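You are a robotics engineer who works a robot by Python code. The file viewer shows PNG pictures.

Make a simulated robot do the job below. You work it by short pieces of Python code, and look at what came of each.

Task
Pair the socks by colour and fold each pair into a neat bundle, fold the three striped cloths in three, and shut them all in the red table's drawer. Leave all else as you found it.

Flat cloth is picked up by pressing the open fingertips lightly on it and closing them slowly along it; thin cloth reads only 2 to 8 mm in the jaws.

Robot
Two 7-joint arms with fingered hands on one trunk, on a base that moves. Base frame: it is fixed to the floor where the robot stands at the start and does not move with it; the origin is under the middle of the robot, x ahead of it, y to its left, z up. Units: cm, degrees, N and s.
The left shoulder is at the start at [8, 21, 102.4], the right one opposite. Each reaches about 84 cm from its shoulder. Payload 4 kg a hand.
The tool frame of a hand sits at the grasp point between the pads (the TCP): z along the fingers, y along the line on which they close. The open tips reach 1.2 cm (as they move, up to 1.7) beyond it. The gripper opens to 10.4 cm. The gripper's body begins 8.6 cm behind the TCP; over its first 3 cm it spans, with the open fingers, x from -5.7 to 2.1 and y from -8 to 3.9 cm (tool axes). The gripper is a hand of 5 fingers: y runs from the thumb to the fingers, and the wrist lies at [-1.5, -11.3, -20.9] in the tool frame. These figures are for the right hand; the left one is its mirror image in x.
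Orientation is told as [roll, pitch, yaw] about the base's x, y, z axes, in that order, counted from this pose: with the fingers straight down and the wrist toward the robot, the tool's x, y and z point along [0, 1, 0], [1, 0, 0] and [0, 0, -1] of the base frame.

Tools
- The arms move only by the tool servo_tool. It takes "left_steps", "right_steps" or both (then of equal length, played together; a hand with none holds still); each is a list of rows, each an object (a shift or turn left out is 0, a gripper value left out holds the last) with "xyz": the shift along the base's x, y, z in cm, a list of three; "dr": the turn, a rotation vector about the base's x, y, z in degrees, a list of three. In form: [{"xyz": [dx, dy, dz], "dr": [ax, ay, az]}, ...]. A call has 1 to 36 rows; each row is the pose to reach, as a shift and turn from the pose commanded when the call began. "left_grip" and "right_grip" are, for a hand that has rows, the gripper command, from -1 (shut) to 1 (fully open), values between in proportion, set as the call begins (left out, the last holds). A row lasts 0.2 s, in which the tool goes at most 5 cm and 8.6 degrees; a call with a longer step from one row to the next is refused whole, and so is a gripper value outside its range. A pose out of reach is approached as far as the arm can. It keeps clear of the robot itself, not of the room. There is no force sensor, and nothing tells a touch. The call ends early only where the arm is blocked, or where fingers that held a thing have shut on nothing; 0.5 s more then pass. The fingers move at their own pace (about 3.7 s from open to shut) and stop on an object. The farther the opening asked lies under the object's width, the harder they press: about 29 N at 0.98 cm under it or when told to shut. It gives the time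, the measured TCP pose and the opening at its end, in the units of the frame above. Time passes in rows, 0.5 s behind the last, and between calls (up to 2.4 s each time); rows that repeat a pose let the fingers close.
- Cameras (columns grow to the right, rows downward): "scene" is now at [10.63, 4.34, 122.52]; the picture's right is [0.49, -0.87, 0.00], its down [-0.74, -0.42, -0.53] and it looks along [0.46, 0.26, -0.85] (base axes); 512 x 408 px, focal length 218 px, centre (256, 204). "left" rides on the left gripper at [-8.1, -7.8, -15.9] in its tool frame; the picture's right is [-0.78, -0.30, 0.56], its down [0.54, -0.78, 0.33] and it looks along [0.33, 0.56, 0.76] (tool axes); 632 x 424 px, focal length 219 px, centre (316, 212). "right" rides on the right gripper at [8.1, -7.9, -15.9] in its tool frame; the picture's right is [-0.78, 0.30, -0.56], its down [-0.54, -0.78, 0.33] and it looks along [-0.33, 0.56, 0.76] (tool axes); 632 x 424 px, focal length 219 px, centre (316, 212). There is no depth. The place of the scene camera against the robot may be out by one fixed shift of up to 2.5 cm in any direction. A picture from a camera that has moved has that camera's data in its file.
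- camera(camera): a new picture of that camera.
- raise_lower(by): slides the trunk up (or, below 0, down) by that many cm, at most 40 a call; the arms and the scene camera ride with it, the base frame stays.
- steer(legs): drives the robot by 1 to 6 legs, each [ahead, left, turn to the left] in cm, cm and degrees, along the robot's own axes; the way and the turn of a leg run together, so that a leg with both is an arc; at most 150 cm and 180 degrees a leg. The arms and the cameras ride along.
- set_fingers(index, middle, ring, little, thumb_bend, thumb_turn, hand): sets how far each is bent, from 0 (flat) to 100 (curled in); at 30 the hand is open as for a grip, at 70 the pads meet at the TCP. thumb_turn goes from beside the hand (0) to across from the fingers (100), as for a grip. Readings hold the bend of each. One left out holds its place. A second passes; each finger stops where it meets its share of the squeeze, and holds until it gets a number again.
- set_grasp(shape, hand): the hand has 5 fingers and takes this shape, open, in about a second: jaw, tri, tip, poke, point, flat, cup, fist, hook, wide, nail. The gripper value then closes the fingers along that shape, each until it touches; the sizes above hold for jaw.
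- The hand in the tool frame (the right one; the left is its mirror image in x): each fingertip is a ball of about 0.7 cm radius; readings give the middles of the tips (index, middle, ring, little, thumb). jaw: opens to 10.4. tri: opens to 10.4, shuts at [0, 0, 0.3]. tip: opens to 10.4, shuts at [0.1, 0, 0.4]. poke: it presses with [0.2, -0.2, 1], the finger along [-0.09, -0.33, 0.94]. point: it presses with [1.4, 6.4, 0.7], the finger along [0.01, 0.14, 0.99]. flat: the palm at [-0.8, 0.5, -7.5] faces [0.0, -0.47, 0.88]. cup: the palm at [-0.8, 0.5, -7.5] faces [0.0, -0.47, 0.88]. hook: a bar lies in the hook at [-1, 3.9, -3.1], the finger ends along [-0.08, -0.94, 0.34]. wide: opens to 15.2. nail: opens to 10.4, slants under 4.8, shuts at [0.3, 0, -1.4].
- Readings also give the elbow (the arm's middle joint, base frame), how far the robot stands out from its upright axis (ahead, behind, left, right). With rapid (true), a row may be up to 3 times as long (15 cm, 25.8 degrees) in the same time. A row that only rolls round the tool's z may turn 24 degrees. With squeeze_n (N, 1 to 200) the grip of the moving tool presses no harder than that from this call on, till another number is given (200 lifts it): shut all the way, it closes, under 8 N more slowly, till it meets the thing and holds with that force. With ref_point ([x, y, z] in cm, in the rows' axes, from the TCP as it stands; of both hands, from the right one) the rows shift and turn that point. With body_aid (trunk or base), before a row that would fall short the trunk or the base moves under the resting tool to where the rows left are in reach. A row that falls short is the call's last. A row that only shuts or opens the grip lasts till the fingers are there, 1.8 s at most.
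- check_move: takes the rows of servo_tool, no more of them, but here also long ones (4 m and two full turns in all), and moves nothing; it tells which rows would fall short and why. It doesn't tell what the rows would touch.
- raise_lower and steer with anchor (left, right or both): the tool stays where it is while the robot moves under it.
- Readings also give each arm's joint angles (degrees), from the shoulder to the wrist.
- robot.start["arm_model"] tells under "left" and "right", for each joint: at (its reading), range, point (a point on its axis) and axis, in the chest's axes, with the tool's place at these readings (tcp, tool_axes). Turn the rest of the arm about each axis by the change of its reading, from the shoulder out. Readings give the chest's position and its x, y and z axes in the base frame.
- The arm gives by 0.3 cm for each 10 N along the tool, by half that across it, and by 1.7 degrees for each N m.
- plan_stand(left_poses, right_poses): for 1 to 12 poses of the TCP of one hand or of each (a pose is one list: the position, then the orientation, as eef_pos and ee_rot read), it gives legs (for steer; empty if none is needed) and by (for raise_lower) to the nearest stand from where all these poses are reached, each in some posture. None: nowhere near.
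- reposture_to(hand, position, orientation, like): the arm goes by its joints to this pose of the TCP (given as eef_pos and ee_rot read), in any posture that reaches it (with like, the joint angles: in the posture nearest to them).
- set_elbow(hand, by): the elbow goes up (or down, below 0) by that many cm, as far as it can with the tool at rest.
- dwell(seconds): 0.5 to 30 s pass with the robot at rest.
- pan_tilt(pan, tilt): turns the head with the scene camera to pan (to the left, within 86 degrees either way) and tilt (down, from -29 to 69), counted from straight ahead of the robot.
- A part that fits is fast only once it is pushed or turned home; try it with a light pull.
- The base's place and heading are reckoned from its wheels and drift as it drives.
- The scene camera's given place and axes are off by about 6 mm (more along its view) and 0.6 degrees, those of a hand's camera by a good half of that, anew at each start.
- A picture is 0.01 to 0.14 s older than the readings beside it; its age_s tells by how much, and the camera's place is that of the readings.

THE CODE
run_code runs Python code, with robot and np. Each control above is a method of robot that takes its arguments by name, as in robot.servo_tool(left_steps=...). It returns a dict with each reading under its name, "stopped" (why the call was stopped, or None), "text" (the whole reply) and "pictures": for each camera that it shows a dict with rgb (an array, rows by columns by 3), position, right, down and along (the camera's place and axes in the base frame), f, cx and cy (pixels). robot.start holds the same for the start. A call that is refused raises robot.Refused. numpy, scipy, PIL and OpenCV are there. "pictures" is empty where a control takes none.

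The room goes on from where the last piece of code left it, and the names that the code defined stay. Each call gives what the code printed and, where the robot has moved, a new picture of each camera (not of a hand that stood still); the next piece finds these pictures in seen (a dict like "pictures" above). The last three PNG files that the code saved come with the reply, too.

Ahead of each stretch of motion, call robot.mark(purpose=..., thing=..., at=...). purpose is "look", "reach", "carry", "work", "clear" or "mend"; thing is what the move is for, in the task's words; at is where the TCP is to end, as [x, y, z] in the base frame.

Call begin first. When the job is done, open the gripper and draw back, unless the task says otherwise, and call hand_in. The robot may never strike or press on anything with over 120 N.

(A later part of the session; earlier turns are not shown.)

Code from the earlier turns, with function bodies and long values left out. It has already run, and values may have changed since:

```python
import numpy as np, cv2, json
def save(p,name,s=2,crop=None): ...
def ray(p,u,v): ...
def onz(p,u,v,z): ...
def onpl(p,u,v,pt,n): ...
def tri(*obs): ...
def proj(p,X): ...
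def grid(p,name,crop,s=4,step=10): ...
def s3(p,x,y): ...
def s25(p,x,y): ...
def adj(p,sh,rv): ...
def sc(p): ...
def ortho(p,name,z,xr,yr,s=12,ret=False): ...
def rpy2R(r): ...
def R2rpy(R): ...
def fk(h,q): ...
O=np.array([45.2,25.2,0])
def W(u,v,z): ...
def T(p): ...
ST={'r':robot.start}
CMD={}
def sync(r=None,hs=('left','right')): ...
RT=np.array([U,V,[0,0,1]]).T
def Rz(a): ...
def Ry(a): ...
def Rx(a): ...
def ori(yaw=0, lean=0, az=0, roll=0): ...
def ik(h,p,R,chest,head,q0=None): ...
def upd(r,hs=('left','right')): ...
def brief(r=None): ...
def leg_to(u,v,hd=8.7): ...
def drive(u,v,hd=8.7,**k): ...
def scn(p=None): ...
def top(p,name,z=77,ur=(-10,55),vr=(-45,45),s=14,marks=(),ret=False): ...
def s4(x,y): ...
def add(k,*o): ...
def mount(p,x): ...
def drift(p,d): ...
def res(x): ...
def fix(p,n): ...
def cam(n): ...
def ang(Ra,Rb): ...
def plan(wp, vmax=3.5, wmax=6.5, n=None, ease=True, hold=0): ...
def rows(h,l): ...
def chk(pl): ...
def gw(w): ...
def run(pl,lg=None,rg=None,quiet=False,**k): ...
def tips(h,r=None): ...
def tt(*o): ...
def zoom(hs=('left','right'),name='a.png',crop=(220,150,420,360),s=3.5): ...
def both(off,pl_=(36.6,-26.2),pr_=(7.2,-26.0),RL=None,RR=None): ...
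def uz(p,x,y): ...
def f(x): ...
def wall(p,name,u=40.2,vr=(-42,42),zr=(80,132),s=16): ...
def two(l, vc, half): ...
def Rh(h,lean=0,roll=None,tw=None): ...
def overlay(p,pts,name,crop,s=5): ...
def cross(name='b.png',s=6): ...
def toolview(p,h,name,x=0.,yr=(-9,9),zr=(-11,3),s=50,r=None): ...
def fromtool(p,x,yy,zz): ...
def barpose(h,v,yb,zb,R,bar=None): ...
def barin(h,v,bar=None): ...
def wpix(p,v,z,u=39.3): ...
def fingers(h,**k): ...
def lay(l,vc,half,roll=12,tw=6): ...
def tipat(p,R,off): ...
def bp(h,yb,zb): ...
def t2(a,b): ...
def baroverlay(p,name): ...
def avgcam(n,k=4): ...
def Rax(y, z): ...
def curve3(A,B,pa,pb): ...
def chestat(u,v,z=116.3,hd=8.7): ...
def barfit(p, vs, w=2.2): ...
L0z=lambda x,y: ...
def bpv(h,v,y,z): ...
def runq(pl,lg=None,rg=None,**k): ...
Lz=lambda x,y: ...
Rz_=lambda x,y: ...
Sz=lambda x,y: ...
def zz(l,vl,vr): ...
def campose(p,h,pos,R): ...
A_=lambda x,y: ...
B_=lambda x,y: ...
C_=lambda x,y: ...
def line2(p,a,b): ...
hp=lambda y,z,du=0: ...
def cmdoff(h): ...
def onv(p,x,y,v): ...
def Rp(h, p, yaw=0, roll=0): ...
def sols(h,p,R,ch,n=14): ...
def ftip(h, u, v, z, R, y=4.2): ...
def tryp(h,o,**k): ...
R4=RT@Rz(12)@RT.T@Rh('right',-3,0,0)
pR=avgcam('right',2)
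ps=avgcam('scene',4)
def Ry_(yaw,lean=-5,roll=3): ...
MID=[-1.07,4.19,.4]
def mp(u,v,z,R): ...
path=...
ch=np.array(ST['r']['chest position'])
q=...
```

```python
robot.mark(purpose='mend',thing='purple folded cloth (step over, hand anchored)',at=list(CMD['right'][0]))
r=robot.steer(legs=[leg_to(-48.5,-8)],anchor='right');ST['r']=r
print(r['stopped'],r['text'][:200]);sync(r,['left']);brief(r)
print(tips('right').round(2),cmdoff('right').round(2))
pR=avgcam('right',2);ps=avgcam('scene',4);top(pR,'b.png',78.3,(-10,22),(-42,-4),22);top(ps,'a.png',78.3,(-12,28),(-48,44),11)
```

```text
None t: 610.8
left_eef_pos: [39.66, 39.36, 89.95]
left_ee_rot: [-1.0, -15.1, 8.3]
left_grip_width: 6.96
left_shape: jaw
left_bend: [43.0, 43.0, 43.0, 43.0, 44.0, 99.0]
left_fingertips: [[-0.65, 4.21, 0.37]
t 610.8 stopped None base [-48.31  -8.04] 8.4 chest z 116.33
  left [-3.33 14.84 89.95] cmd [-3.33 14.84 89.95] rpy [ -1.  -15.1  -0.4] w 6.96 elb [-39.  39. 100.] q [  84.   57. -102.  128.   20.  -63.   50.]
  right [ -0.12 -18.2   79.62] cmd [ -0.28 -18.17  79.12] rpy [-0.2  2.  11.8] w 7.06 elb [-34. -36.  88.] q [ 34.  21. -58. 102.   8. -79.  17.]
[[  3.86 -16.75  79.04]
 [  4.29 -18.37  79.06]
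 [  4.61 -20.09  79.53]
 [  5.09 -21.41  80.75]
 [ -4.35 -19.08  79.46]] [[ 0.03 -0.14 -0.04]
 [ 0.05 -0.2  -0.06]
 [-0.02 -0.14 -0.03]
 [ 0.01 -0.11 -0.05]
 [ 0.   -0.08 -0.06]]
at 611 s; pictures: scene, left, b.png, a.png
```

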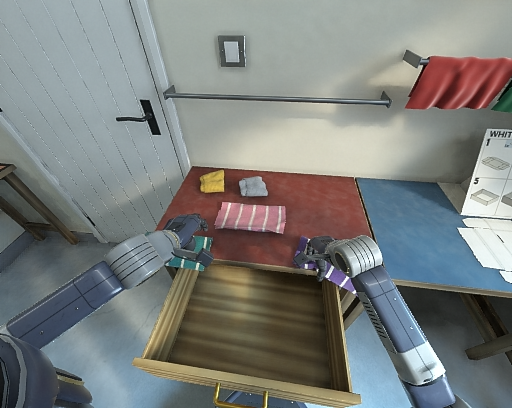

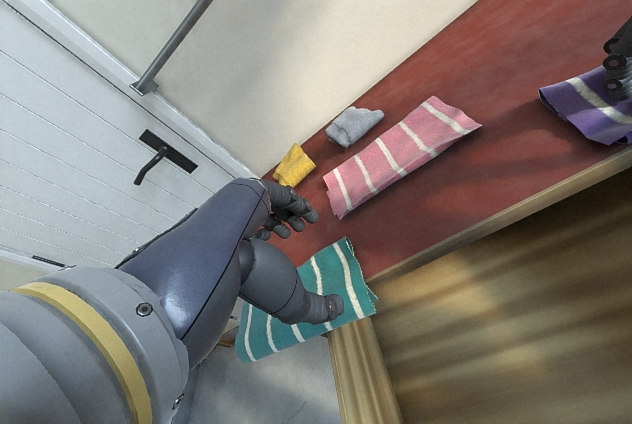

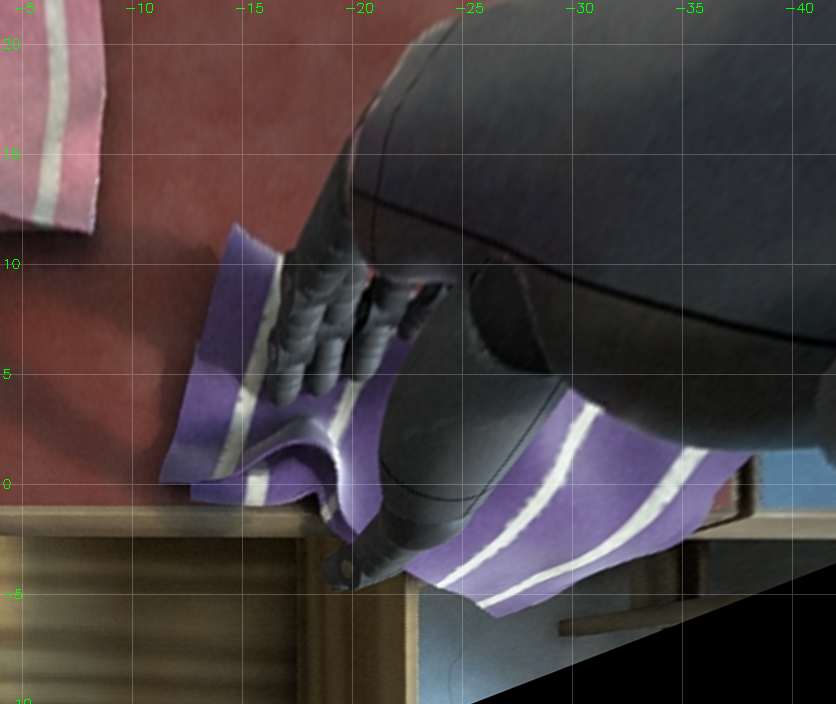

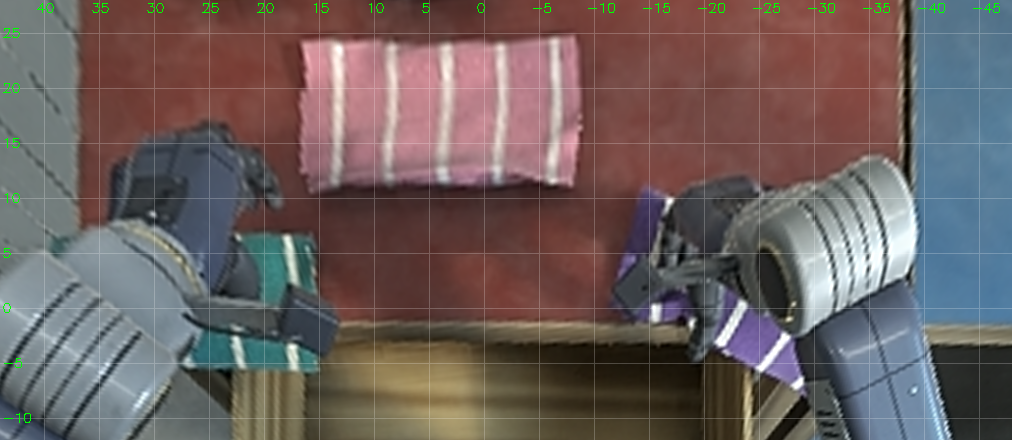

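```python
sync(ST['r'],['right']);CMD['right']=(CMD['right'][0]+RT@np.array([.02,-.13,-.05]),CMD['right'][1])
robot.mark(purpose='mend',thing='purple folded cloth (back onto the table)',at=list(W(*mp(4.2,-18.4,78.7,Ry_(90,-11))[0])))
path=[mp(4.2,-18.4,78.68,Ry_(y,l)) for y,l in((14,-4),(25,-10),(45,-12),(70,-12),(90,-11))]
p_=tryp('right',path,wmax=7)
r=run({'right':p_})
fingers('right',thumb_bend=28)
print(tips('right').round(2))
pR=avgcam('right',2);ps=avgcam('scene',4);top(pR,'b.png',78.3,(-12,20),(-46,-6),22);save(pR,'r.png',2)
```

```text
14 every row is in reach
t 614.0 stopped None base [-48.31  -8.02] 8.4 chest z 116.3
  left [-3.32 14.81 89.95] cmd [-3.33 14.84 89.95] rpy [ -1.  -15.1  -0.4] w 6.96 elb [-40.  39. 100.] q [  84.   57. -102.  128.   20.  -63.   50.]
  right [  3.16 -22.28  80.23] cmd [  3.15 -22.43  79.93] rpy [ 3.  10.5 89.9] w 7.16 elb [-22. -41.  96.] q [ 28.  51. -54.  66.  65. -92. -66.]
right [42.0, 43.0, 43.0, 45.0, 33.0, 99.0] [[0.6, 4.28, 0.49], [-1.1, 4.17, 0.4], [-2.74, 4.2, -0.01], [-4.23, 4.23, -1.2], [-0.3, -5.99, 0.13]] None
[[  2.54 -18.18  79.  ]
 [  4.24 -18.29  79.02]
 [  5.9  -18.2   79.33]
 [  7.45 -17.97  80.42]
 [  3.44 -28.22  81.18]]
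at 616 s; pictures: scene, right, b.png, r.png
```

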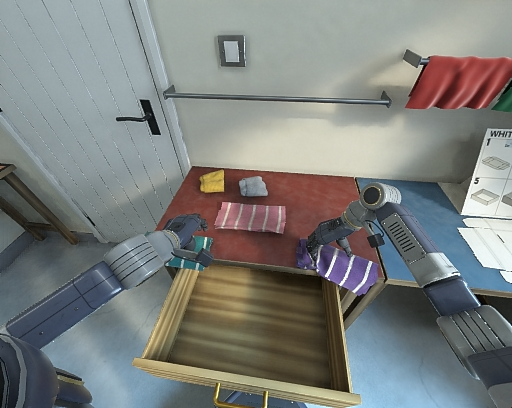

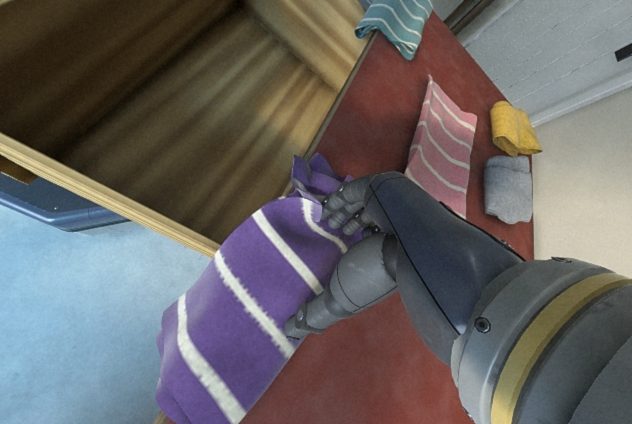

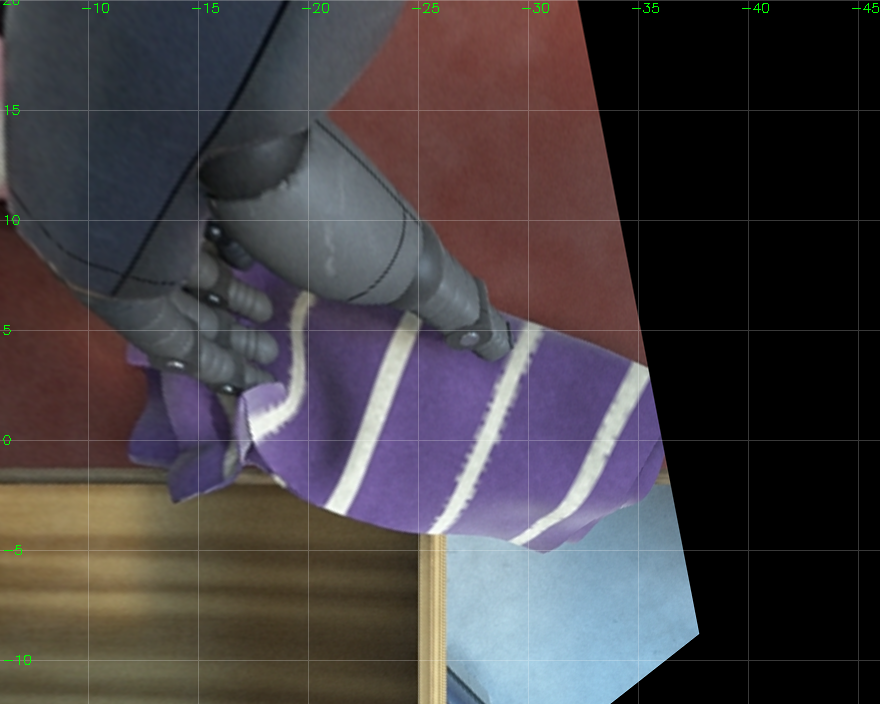

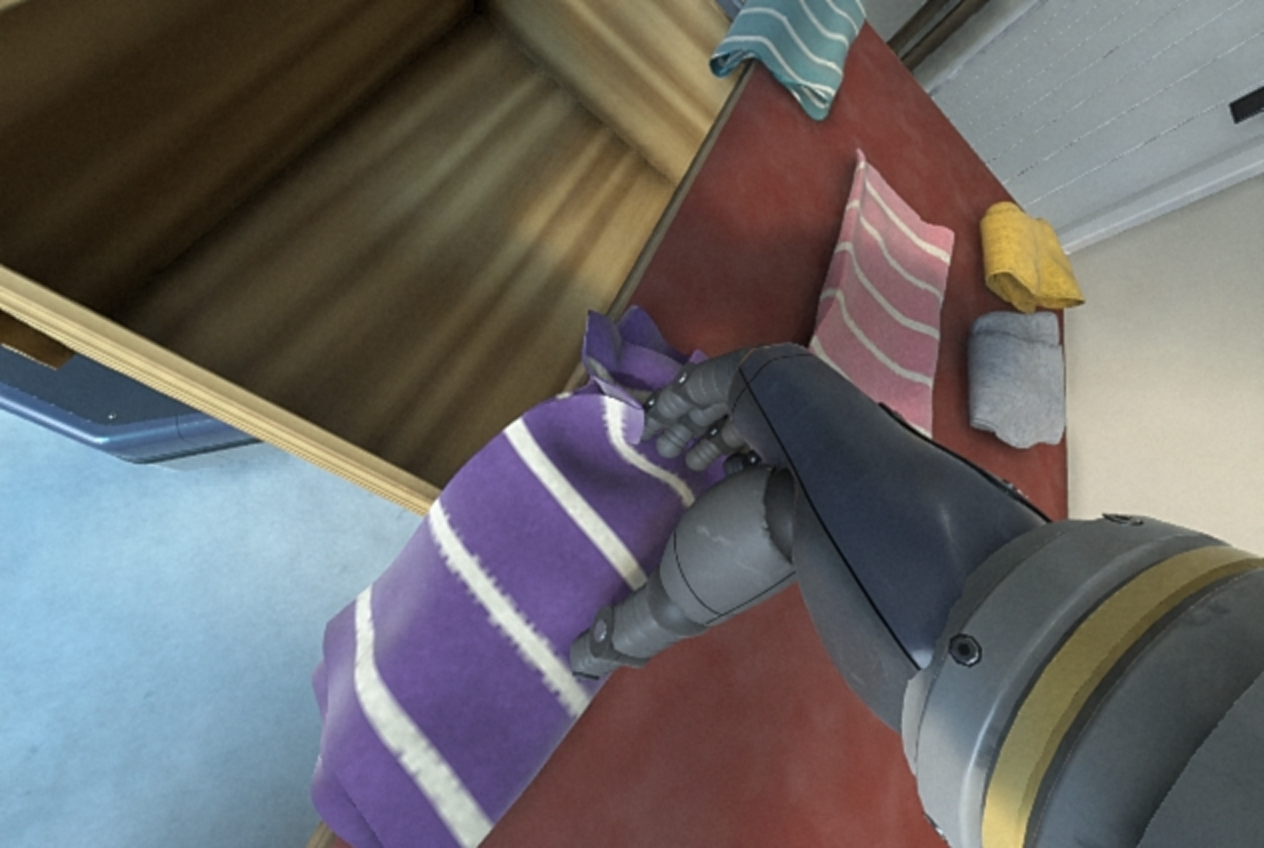

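```python
THB=[-.3,-5.99,.13]
def tp(u,v,z,R): return tipat((u,v,z),R,THB)
Ra=Ry_(82,1.8,1)
p,R=mp(4.2,-18.4,78.72,Ra);th=T(W(*p)+R@np.array(THB));print(th)
r=run(plan({'right':[mp(4.2,-18.4,78.7,Ry_(82,-8,2)),(p,R)]},n=6),quiet=True);print(tips('right').round(2))
r=run(plan({'right':[tp(th[0],th[1],78.6,Ry_(82,8,1)),tp(th[0],th[1],78.6,Ry_(82,24,1))]},n=6),quiet=True);print(tips('right').round(2))
r=run(plan({'right':[tp(th[0]+5,th[1]+.3,78.6,Ry_(82,24,1))]},n=9));print(tips('right').round(2))
pR=avgcam('right',2);ps=avgcam('scene',4);top(pR,'b.png',78.3,(-12,20),(-46,-6),22);save(pR,'r.png',2);top(ps,'a.png',78.3,(-12,20),(-46,-6),22)
```

```text
[  2.02 -28.38  78.68]
[[  2.62 -18.02  79.1 ]
 [  4.3  -18.08  79.05]
 [  5.91 -18.51  79.42]
 [  7.4  -18.74  80.58]
 [  2.04 -28.27  79.04]]
[[  2.46 -18.98  82.78]
 [  4.43 -18.56  82.9 ]
 [  5.83 -19.55  83.08]
 [  7.26 -20.19  84.16]
 [  2.03 -28.65  78.96]]
t 621.0 stopped None base [-48.31  -8.02] 8.4 chest z 116.34
  left [-3.34 14.83 89.97] cmd [-3.33 14.84 89.95] rpy [ -1.  -15.1  -0.4] w 6.96 elb [-40.  39. 100.] q [  84.   57. -103.  128.   19.  -63.   50.]
  right [  7.49 -22.6   81.46] cmd [  7.48 -22.67  81.16] rpy [  1.  -23.1  81.6] w 8.75 elb [-23. -41.  95.] q [ 31.  47. -39.  50.  87. -86. -87.]
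[[  7.4  -18.59  82.78]
 [  9.37 -18.17  82.9 ]
 [ 10.76 -19.17  83.07]
 [ 12.2  -19.81  84.16]
 [  6.76 -28.12  78.94]]
at 621 s; pictures: scene, right, b.png, r.png, a.png
```

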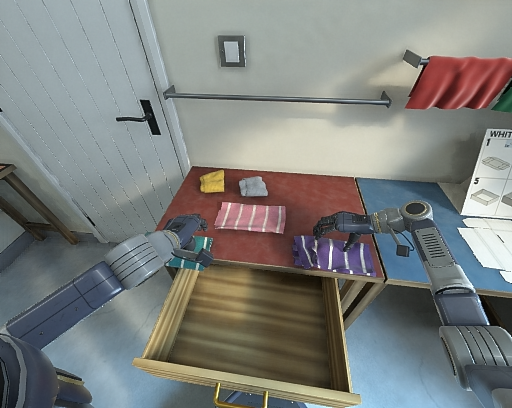

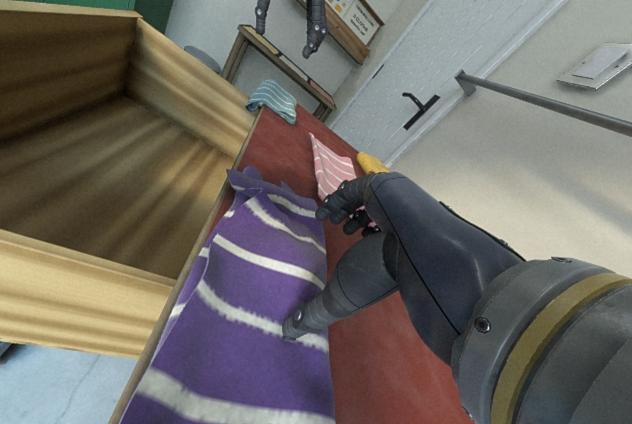

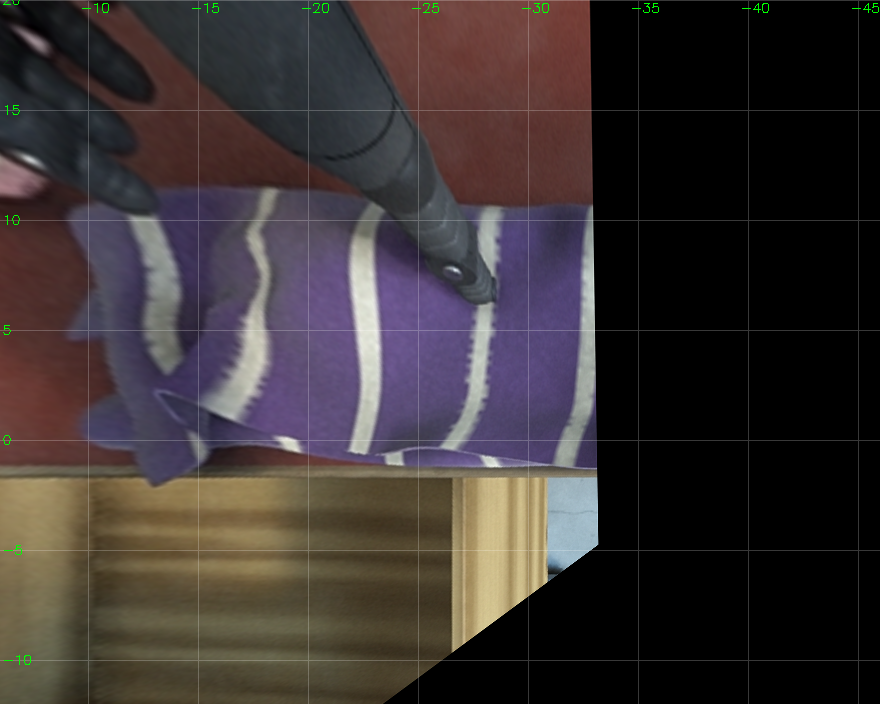

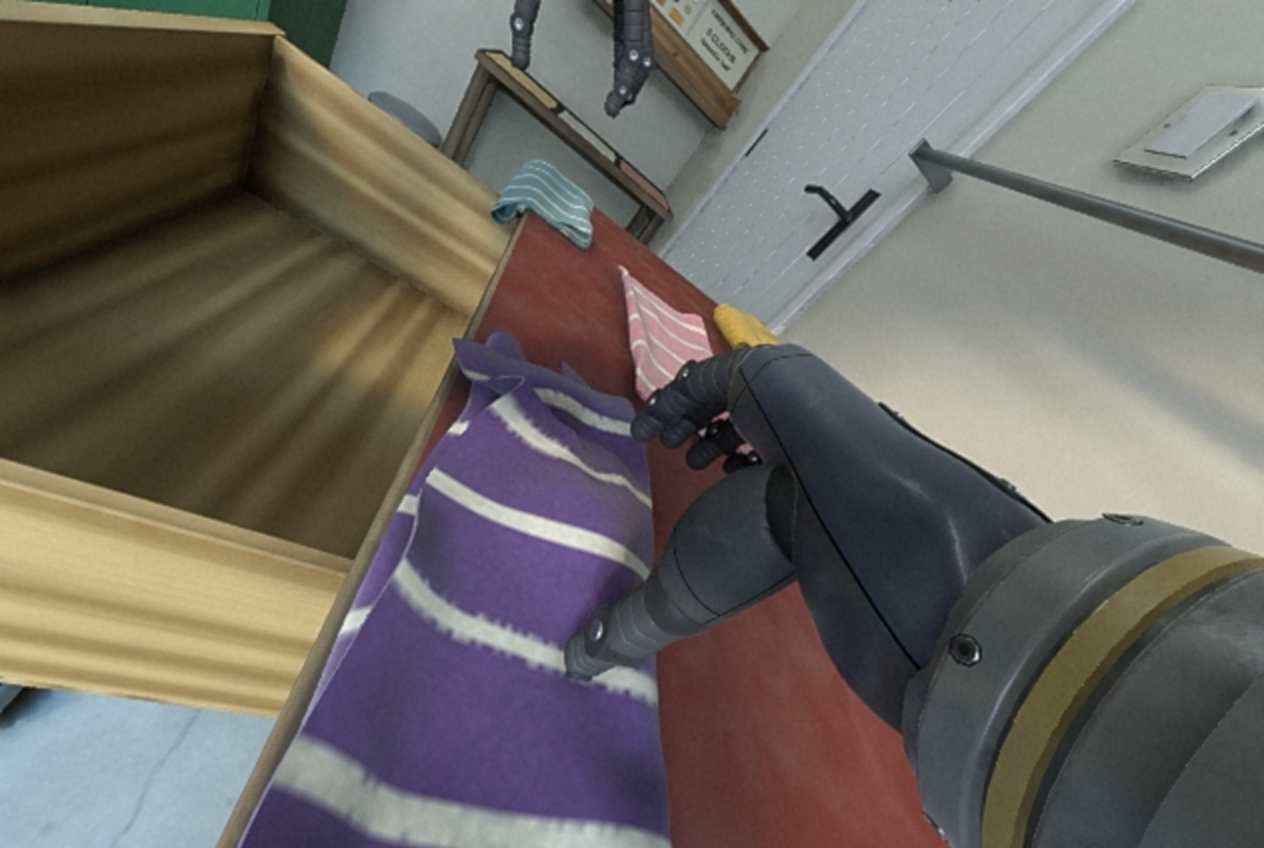

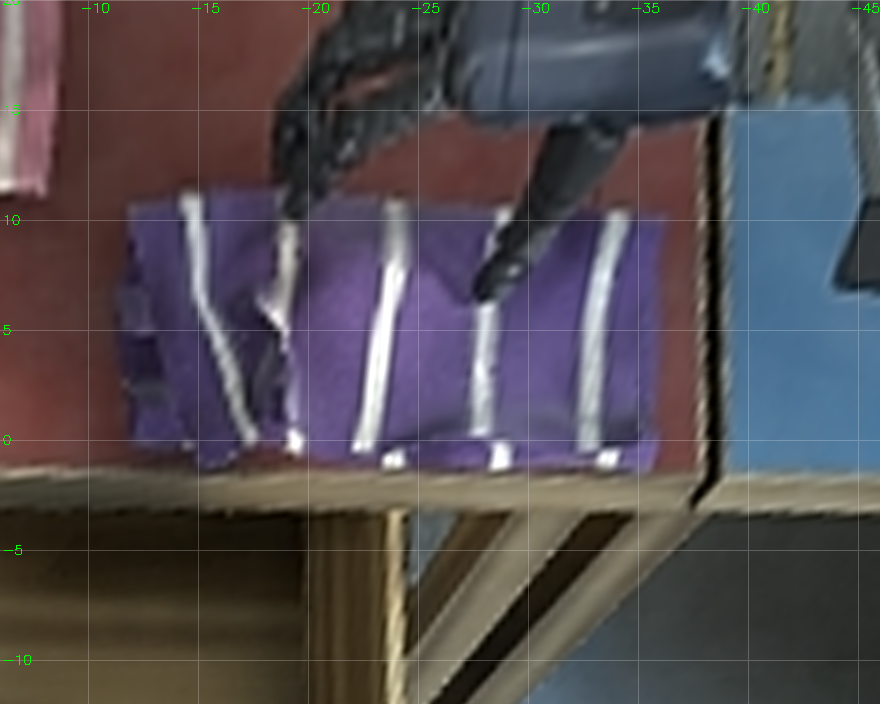

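```python
RLs_=RT@Rz(-15)@RT.T@Rh('left',-4,-4,0)
IDXL=[-.62,4.2,.38]
def ip(u,v,z,R): return tipat((u,v,z),R,IDXL)
robot.mark(purpose='mend',thing='purple folded cloth (smooth the top flap)',at=list(W(*ip(1,-15.6,78.8,RLs_)[0])))
p_=tryp('left',[ip(1,-5,88,RLs_),ip(.6,-13,84.5,RLs_)],vmax=3)
r=run({'left':p_})
pL=avgcam('left',3);save(pL,'l.png',4,(250,120,510,350));top(pL,'b.png',78.5,(-6,16),(-36,-6),30)
```

```text
11 every row is in reach
t 623.7 stopped None base [-48.31  -8.02] 8.4 chest z 116.41
  left [ -3.32 -11.44  85.25] cmd [ -3.27 -11.35  85.21] rpy [  4.2   4.  -14.9] w 6.96 elb [-15.  21. 101.] q [ 13.  60. -84.  98.  29. -88.  64.]
  right [  7.51 -22.67  81.47] cmd [  7.48 -22.67  81.16] rpy [  1.  -23.2  81.7] w 8.71 elb [-24. -41.  95.] q [ 31.  46. -39.  50.  87. -86. -87.]
at 624 s; pictures: scene, left, l.png, b.png
```

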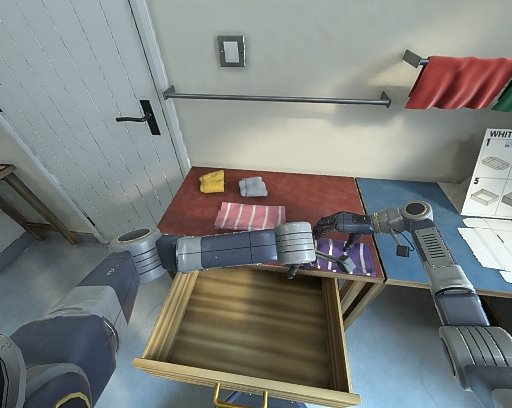

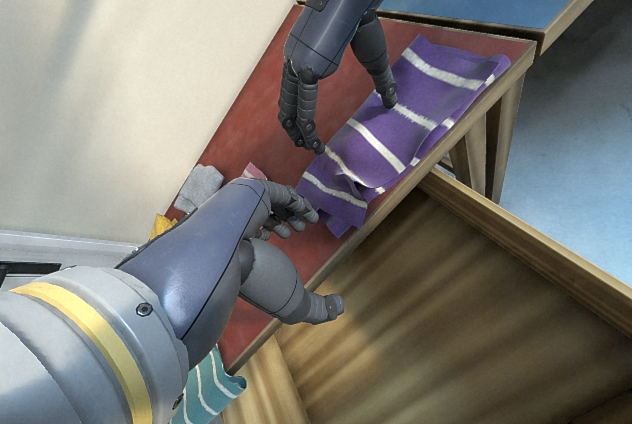

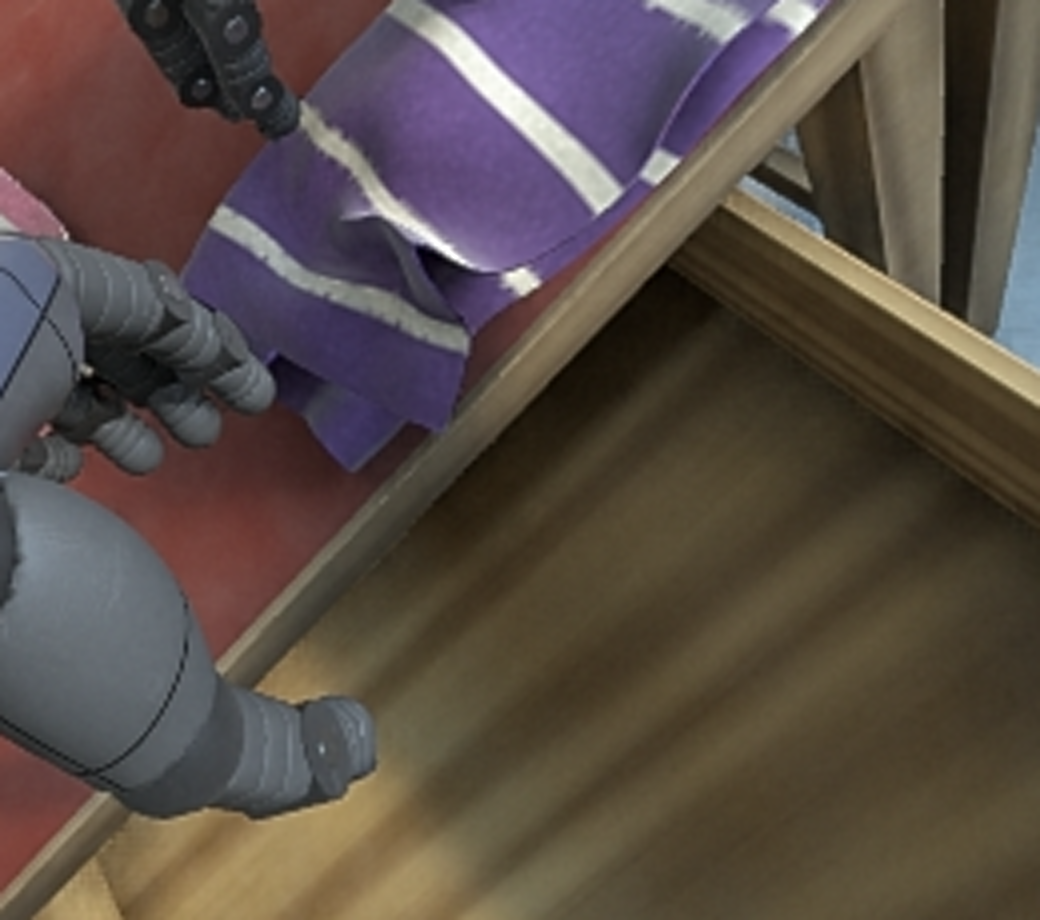

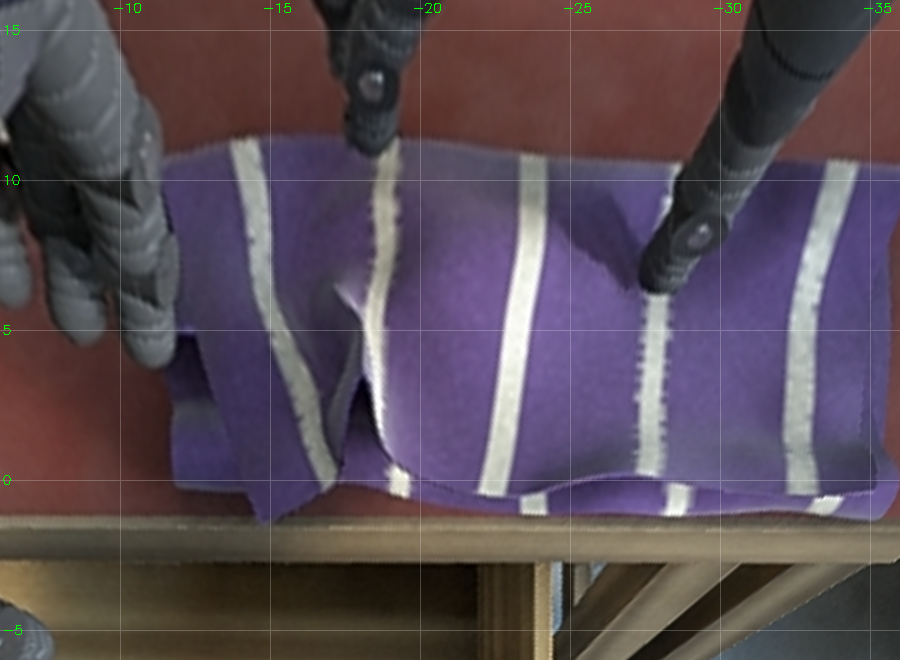

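```python
r=run(plan({'left':[ip(.9,-15.2,81,RLs_),ip(.9,-15.3,78.78,RLs_)]},vmax=1.5),quiet=True);print(tips('left').round(2))
r=run(plan({'left':[ip(1.2,-11.9,78.78,RLs_)]},n=7));print(tips('left').round(2))
pL=avgcam('left',3);save(pL,'l.png',4,(250,80,510,310));top(pL,'b.png',78.5,(-6,16),(-36,-6),30)
pR=avgcam('right',2);save(pR,'r.png',4,(160,130,380,330))
```

```text
[[  0.95 -15.43  79.07]
 [  1.39 -13.71  79.28]
 [  1.86 -12.17  79.67]
 [  2.53 -10.81  81.02]
 [ -7.1  -12.63  79.69]]
t 627.4 stopped None base [-48.31  -8.02] 8.4 chest z 116.37
  left [ -2.61 -10.49  79.74] cmd [ -2.67 -10.25  79.49] rpy [  4.    3.3 -15.2] w 6.93 elb [-17.  22.  99.] q [ 17.  55. -91.  95.  24. -80.  64.]
  right [  7.5  -22.66  81.47] cmd [  7.48 -22.67  81.16] rpy [  0.9 -23.3  81.7] w 8.65 elb [-24. -41.  95.] q [ 31.  47. -39.  50.  88. -86. -87.]
[[  1.42 -12.14  79.05]
 [  1.71 -10.52  79.19]
 [  2.18  -8.92  79.67]
 [  2.86  -7.57  81.02]
 [ -6.77  -9.34  79.68]]
at 627 s; pictures: scene, left, l.png, b.png, r.png
```

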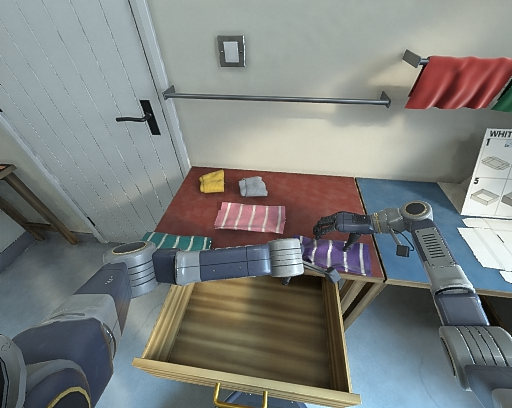

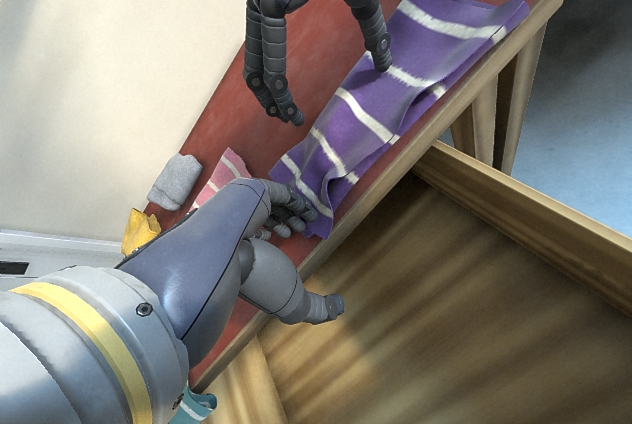

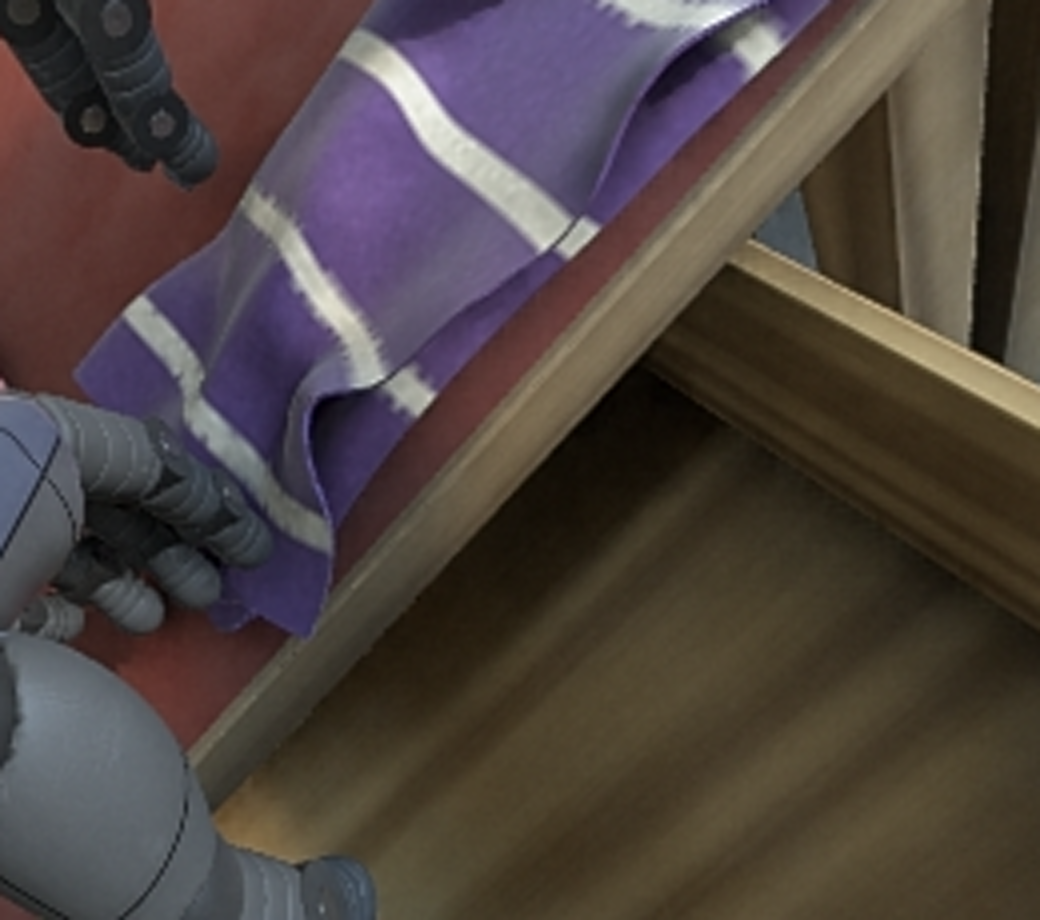

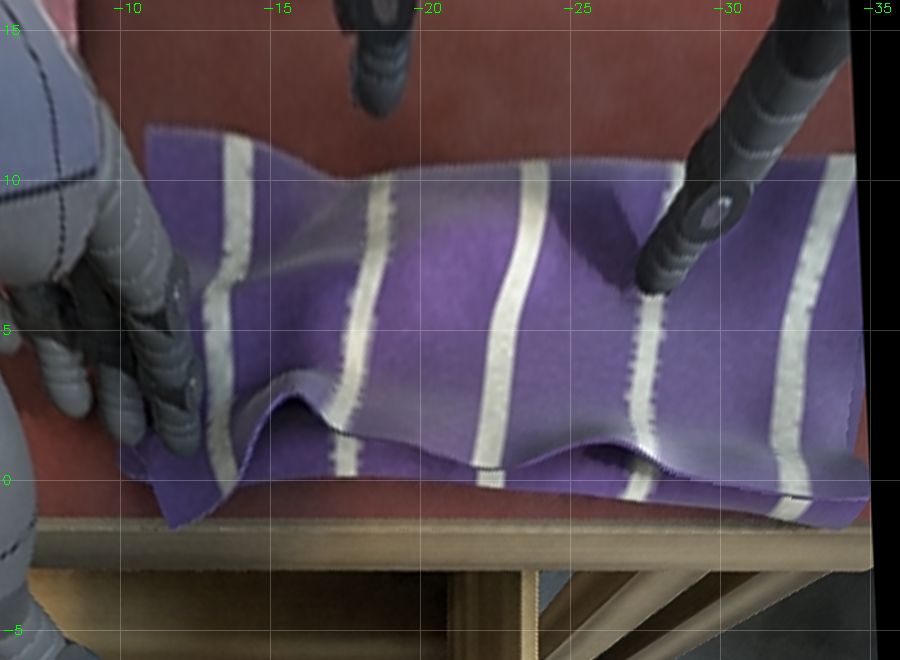

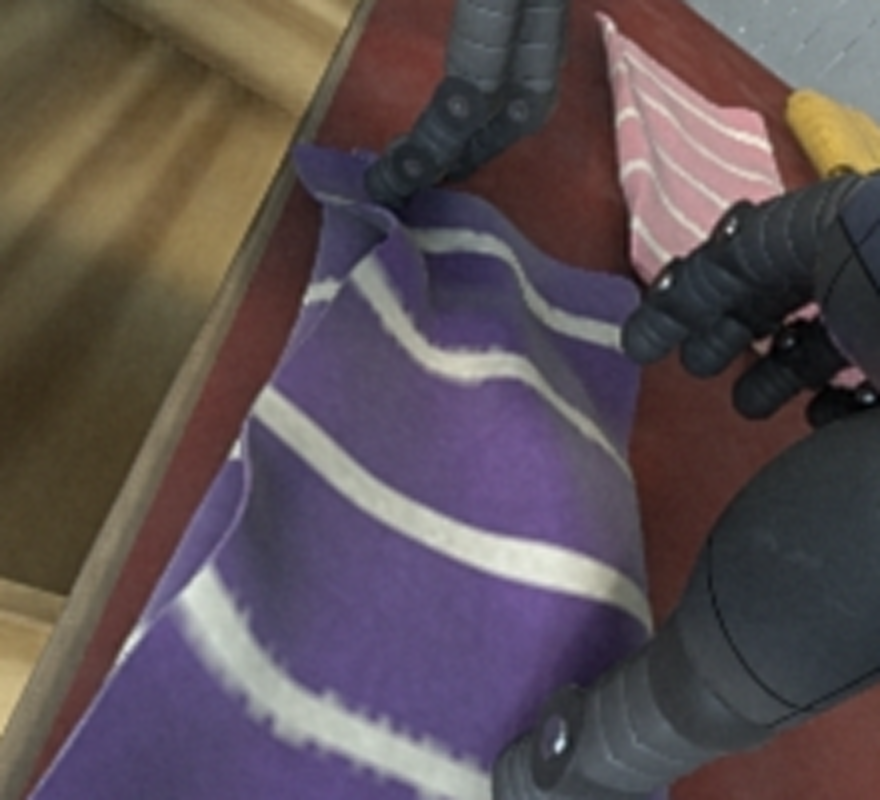

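```python
robot.mark(purpose='carry',thing='purple folded cloth (slide to the table edge)',at=list(W(*tp(2.3,-28.1,78.65,Ry_(86,1.6,0))[0])))
plL=plan({'left':[ip(1.0,-11.8,82,RLs_),ip(-1,-4,88,RT@Rz(-40)@RT.T@Rh('left',0,0,0))]},n=9)['left']
plR=plan({'right':[tp(7.0,-28.1,78.62,Ry_(82,22,1)),tp(6.9,-28.1,78.62,Ry_(84,1.5,-1))]},n=9)['right']
r=run({'left':plL,'right':plR});print(tips('right').round(2))
r=run(plan({'right':[tp(2.4,-28.1,78.62,Ry_(87,1.5,-1))]},n=8));print(tips('right').round(2))
pR=avgcam('right',2);ps=avgcam('scene',4);pL=avgcam('left',2);save(pR,'r.png',2);top(ps,'a.png',78.0,(-12,20),(-46,-6),22);save(pL,'l.png',2)
```

```text
t 629.7 stopped None base [-48.31  -8.02] 8.4 chest z 116.33
  left [-3.79 -0.89 88.39] cmd [-3.82 -0.83 88.38] rpy [ -0.   -0.3 -39.9] w 6.86 elb [-24.  34. 103.] q [ 49.  64. -89. 113.  51. -66.  24.]
  right [  7.29 -21.97  79.24] cmd [  7.23 -22.12  78.9 ] rpy [-0.9 -1.6 83.7] w 8.71 elb [-22. -41.  96.] q [ 29.  50. -50.  58.  73. -82. -74.]
[[  7.11 -17.81  79.07]
 [  9.04 -17.27  78.91]
 [ 10.47 -18.09  79.41]
 [ 11.94 -18.26  80.62]
 [  6.97 -28.02  78.96]]
t 631.5 stopped None base [-48.31  -8.02] 8.4 chest z 116.33
  left [-3.77 -0.89 88.37] cmd [-3.82 -0.83 88.38] rpy [  0.   -0.3 -39.8] w 6.86 elb [-24.  34. 103.] q [ 49.  64. -89. 113.  51. -66.  24.]
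  right [  2.56 -21.98  79.22] cmd [  2.41 -22.11  78.9 ] rpy [-1.4 -1.8 86.7] w 8.75 elb [-26. -42.  94.] q [ 36.  43. -52.  71.  70. -86. -72.]
[[  2.17 -17.84  79.06]
 [  4.07 -17.2   78.92]
 [  5.54 -17.95  79.43]
 [  7.   -18.04  80.66]
 [  2.71 -28.04  78.91]]
at 632 s; pictures: scene, right, left, r.png, a.png, l.png
```

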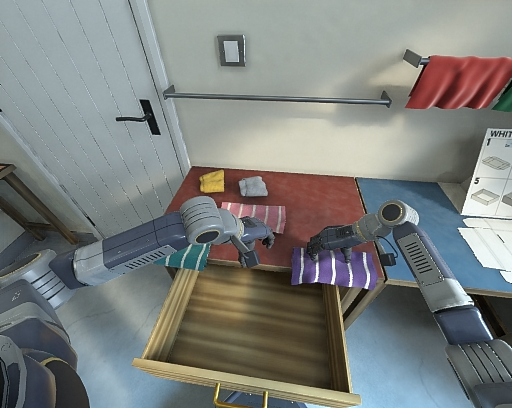

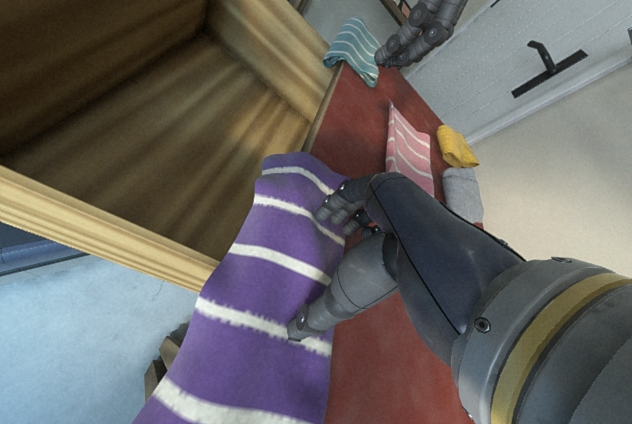

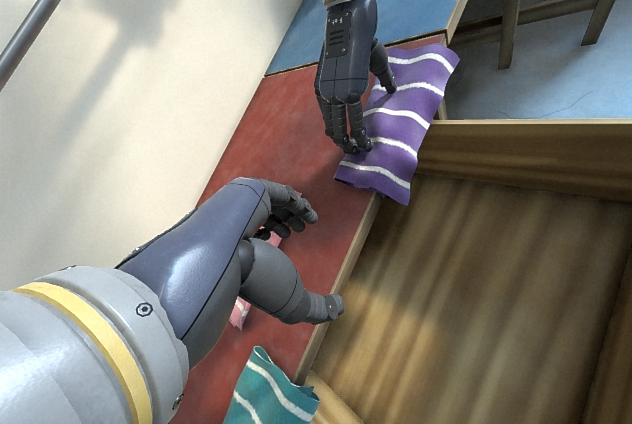

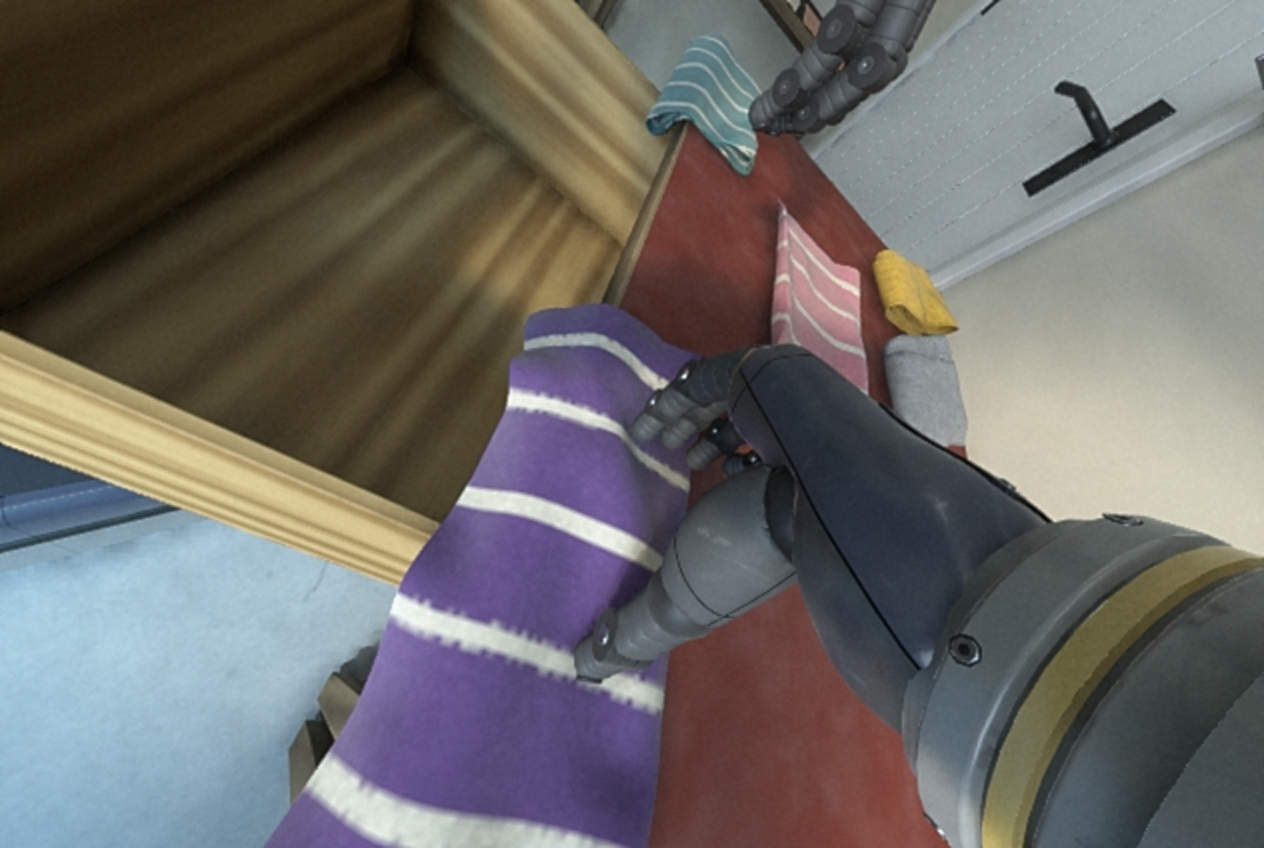

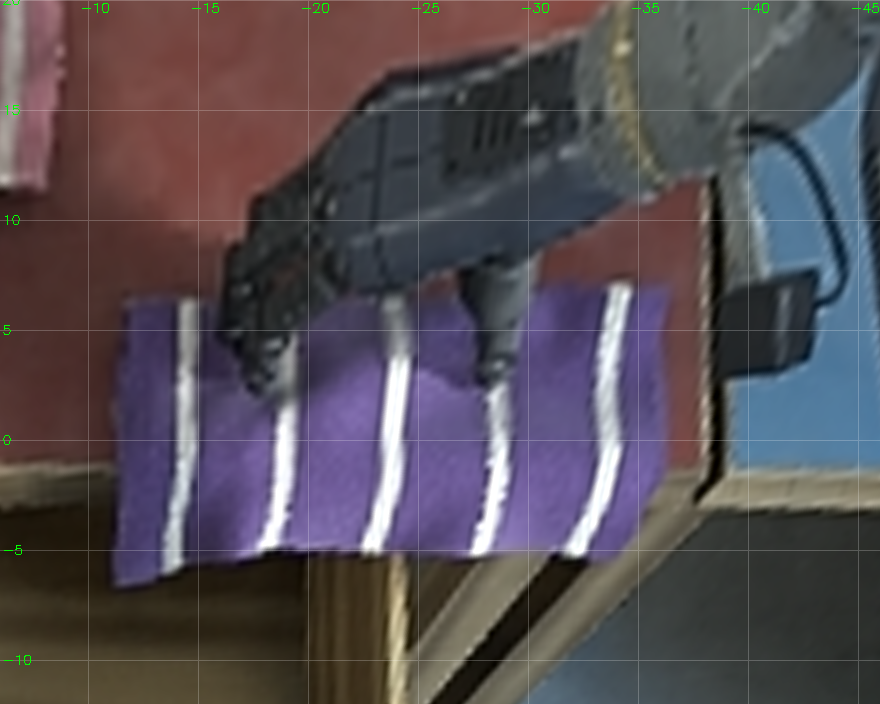

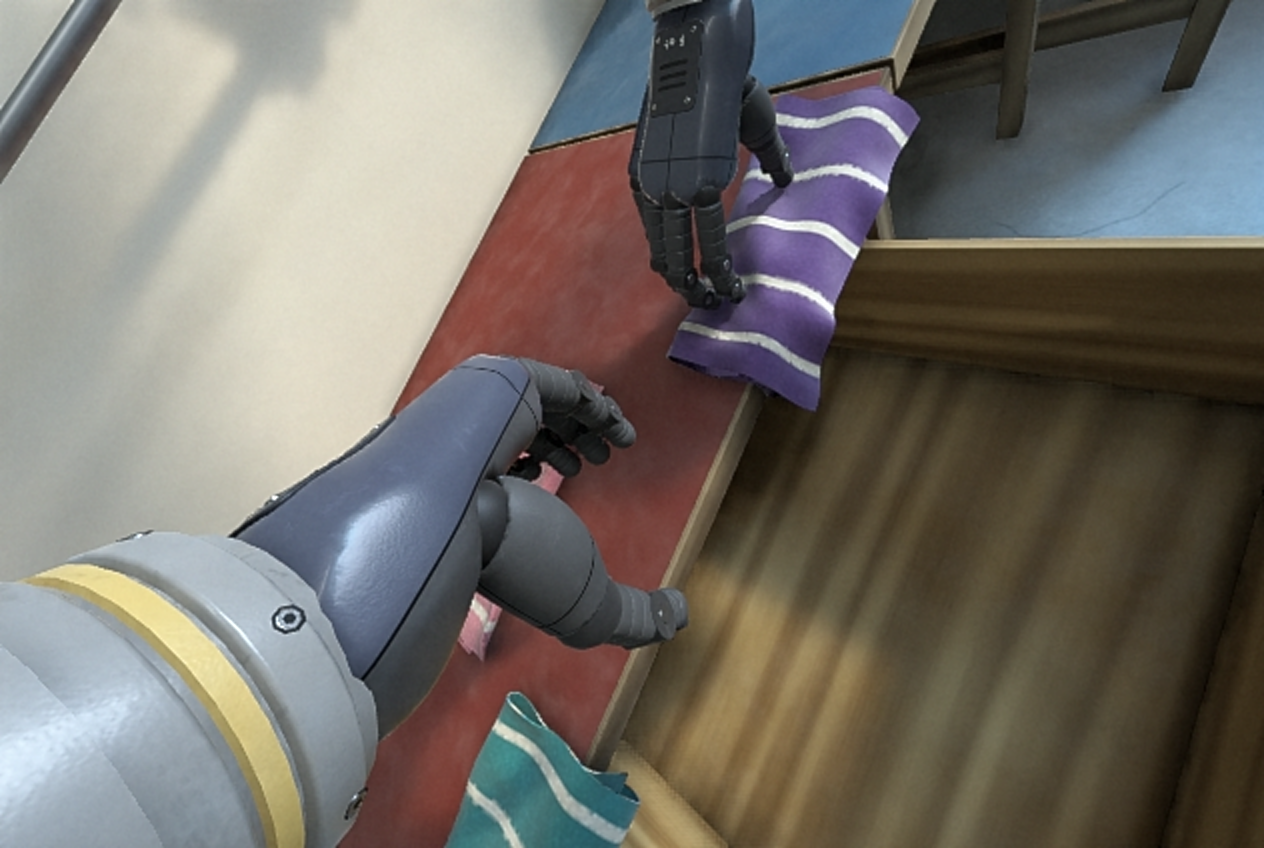

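```python
for nm,l,r_ in[('corner L',(816,409),(528,315)),('s1',(818,372),(525,345)),('s2',(833,313),(509,400)),('s3',(857,252),(462,495)),('s4',(886,187),(395,605)),('s5',(903,143),(313,780))]:
    print(nm,tt((pL,l[0]/2,l[1]/2),(pR,r_[0]/2,r_[1]/2)))
print('teal edge',tt((pL,640/2,802/2),(pR,648/2,128/2)))
BOX={'top':([-.95,-38.3,75.2],[48,37.5,77.7]),'blue':([-1.2,-120,75],[48,-39.3,77.7]),'wallL':([-28.3,23.9,57],[12,25,74.3]),'wallR':([-28.3,-25.8,57],[12,-24.7,74.3]),'panel':([-30.2,-26.9,56.8],[-28.3,26.2,74.8]),'floor':([-28.3,-25,57],[12,24,58.6])}
def spheres(h,w):
    s=1 if h=='right' else -1;y=w/2+.7;k=y/5.9
    S=[]
    for x,dz in((.6,0),(-1.1,0),(-2.8,-.3),(-4.3,-1.6)):
        S+=[(x,y,.35+dz,.72),(x,y+1.7-1.3*k,-.8+dz,.8),(x,y+3-3.2*k,-2.8+dz,.9),(x,(y+3-3.2*k+2.8)/2,-5.2+dz/2,1.0),(x,2.6,-7.6,1.5)]
    S+=[(0,-y,.25,.72),(0,-y-.9+1.9*k,-1.4,.9),(0,-3.2,-4.2,1.2),(0,-3.2,-6.8,2),(-1.7,-1,-10.5,3.6),(-1.5,-4.5,-14,3.8),(-1.5,-8,-17.5,4.4),(-1.5,-11.3,-20.9,5.6),(8.1,-7.9,-15.9,3),(4,-7.5,-16,1.5)]
    S=np.array(S,float);S[:,0]*=s;return S
def clear(pl,w,skip=()):
    out={}
    C={}
    for h,l in pl.items():
        S=spheres(h,w);C[h]=[]
        for i,(p,R) in enumerate(l):
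            c=(p+S[:,:3]@R.T-O)@RT;c[:,2]=(p+S[:,:3]@R.T)[:,2];C[h].append(c)
            for nm,(a,b) in BOX.items():
                if nm in skip: continue
                d=np.linalg.norm(np.maximum(0,np.maximum(a-c,c-b)),axis=1)-S[:,3];j=d.argmin()
                if d[j]<out.get((h,nm),(3,))[0]: out[h,nm]=(round(float(d[j]),1),'row',i,'sph',int(j))
    if len(pl)==2:
        rr=spheres('left',w)[:,3]
        out['hands']=round(float(min((np.linalg.norm(a[:,None]-b[None],axis=2)-rr[:,None]-rr[None]).min() for a,b in zip(C['left'],C['right']))),1)
    print(out)
print(O,ang(CMD['left'][1],Rp('left',12)),ang(CMD['right'][1],Rp('right',12)))
pL_=tryp('left',[((-9,-8,84),Rp('left',40,25)),((-10,-13.6,78.2),Rp('left',14)),((-2,-13.6,77.8),Rp('left',12))],wmax=8)
clear({'left':pL_,'right':[CMD['right']]*len(pL_)},7)
```

```text
corner L (array([ -4.8 , -11.73,  74.32]), [0.13, 0.13])
s1 (array([ -4.2 , -14.21,  74.94]), [0.16, 0.16])
s2 (array([ -3.84, -18.35,  75.86]), [0.07, 0.07])
s3 (array([ -3.72, -23.46,  75.67]), [0.11, 0.11])
s4 (array([ -4.18, -28.2 ,  76.51]), [0.1, 0.1])
s5 (array([ -3.71, -33.21,  75.34]), [0.17, 0.17])
teal edge (array([-3.69, 16.8 , 74.19]), [0.01, 0.01])
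[45.2 25.2  0. ] 149.17106206364514 115.56502666574235
30 every row is in reach
{('left', 'top'): (1.5, 'row', 29, 'sph', 5), ('right', 'top'): (0.1, 'row', 0, 'sph', 20), 'hands': 3.0}
at 632 s; pictures: scene
```

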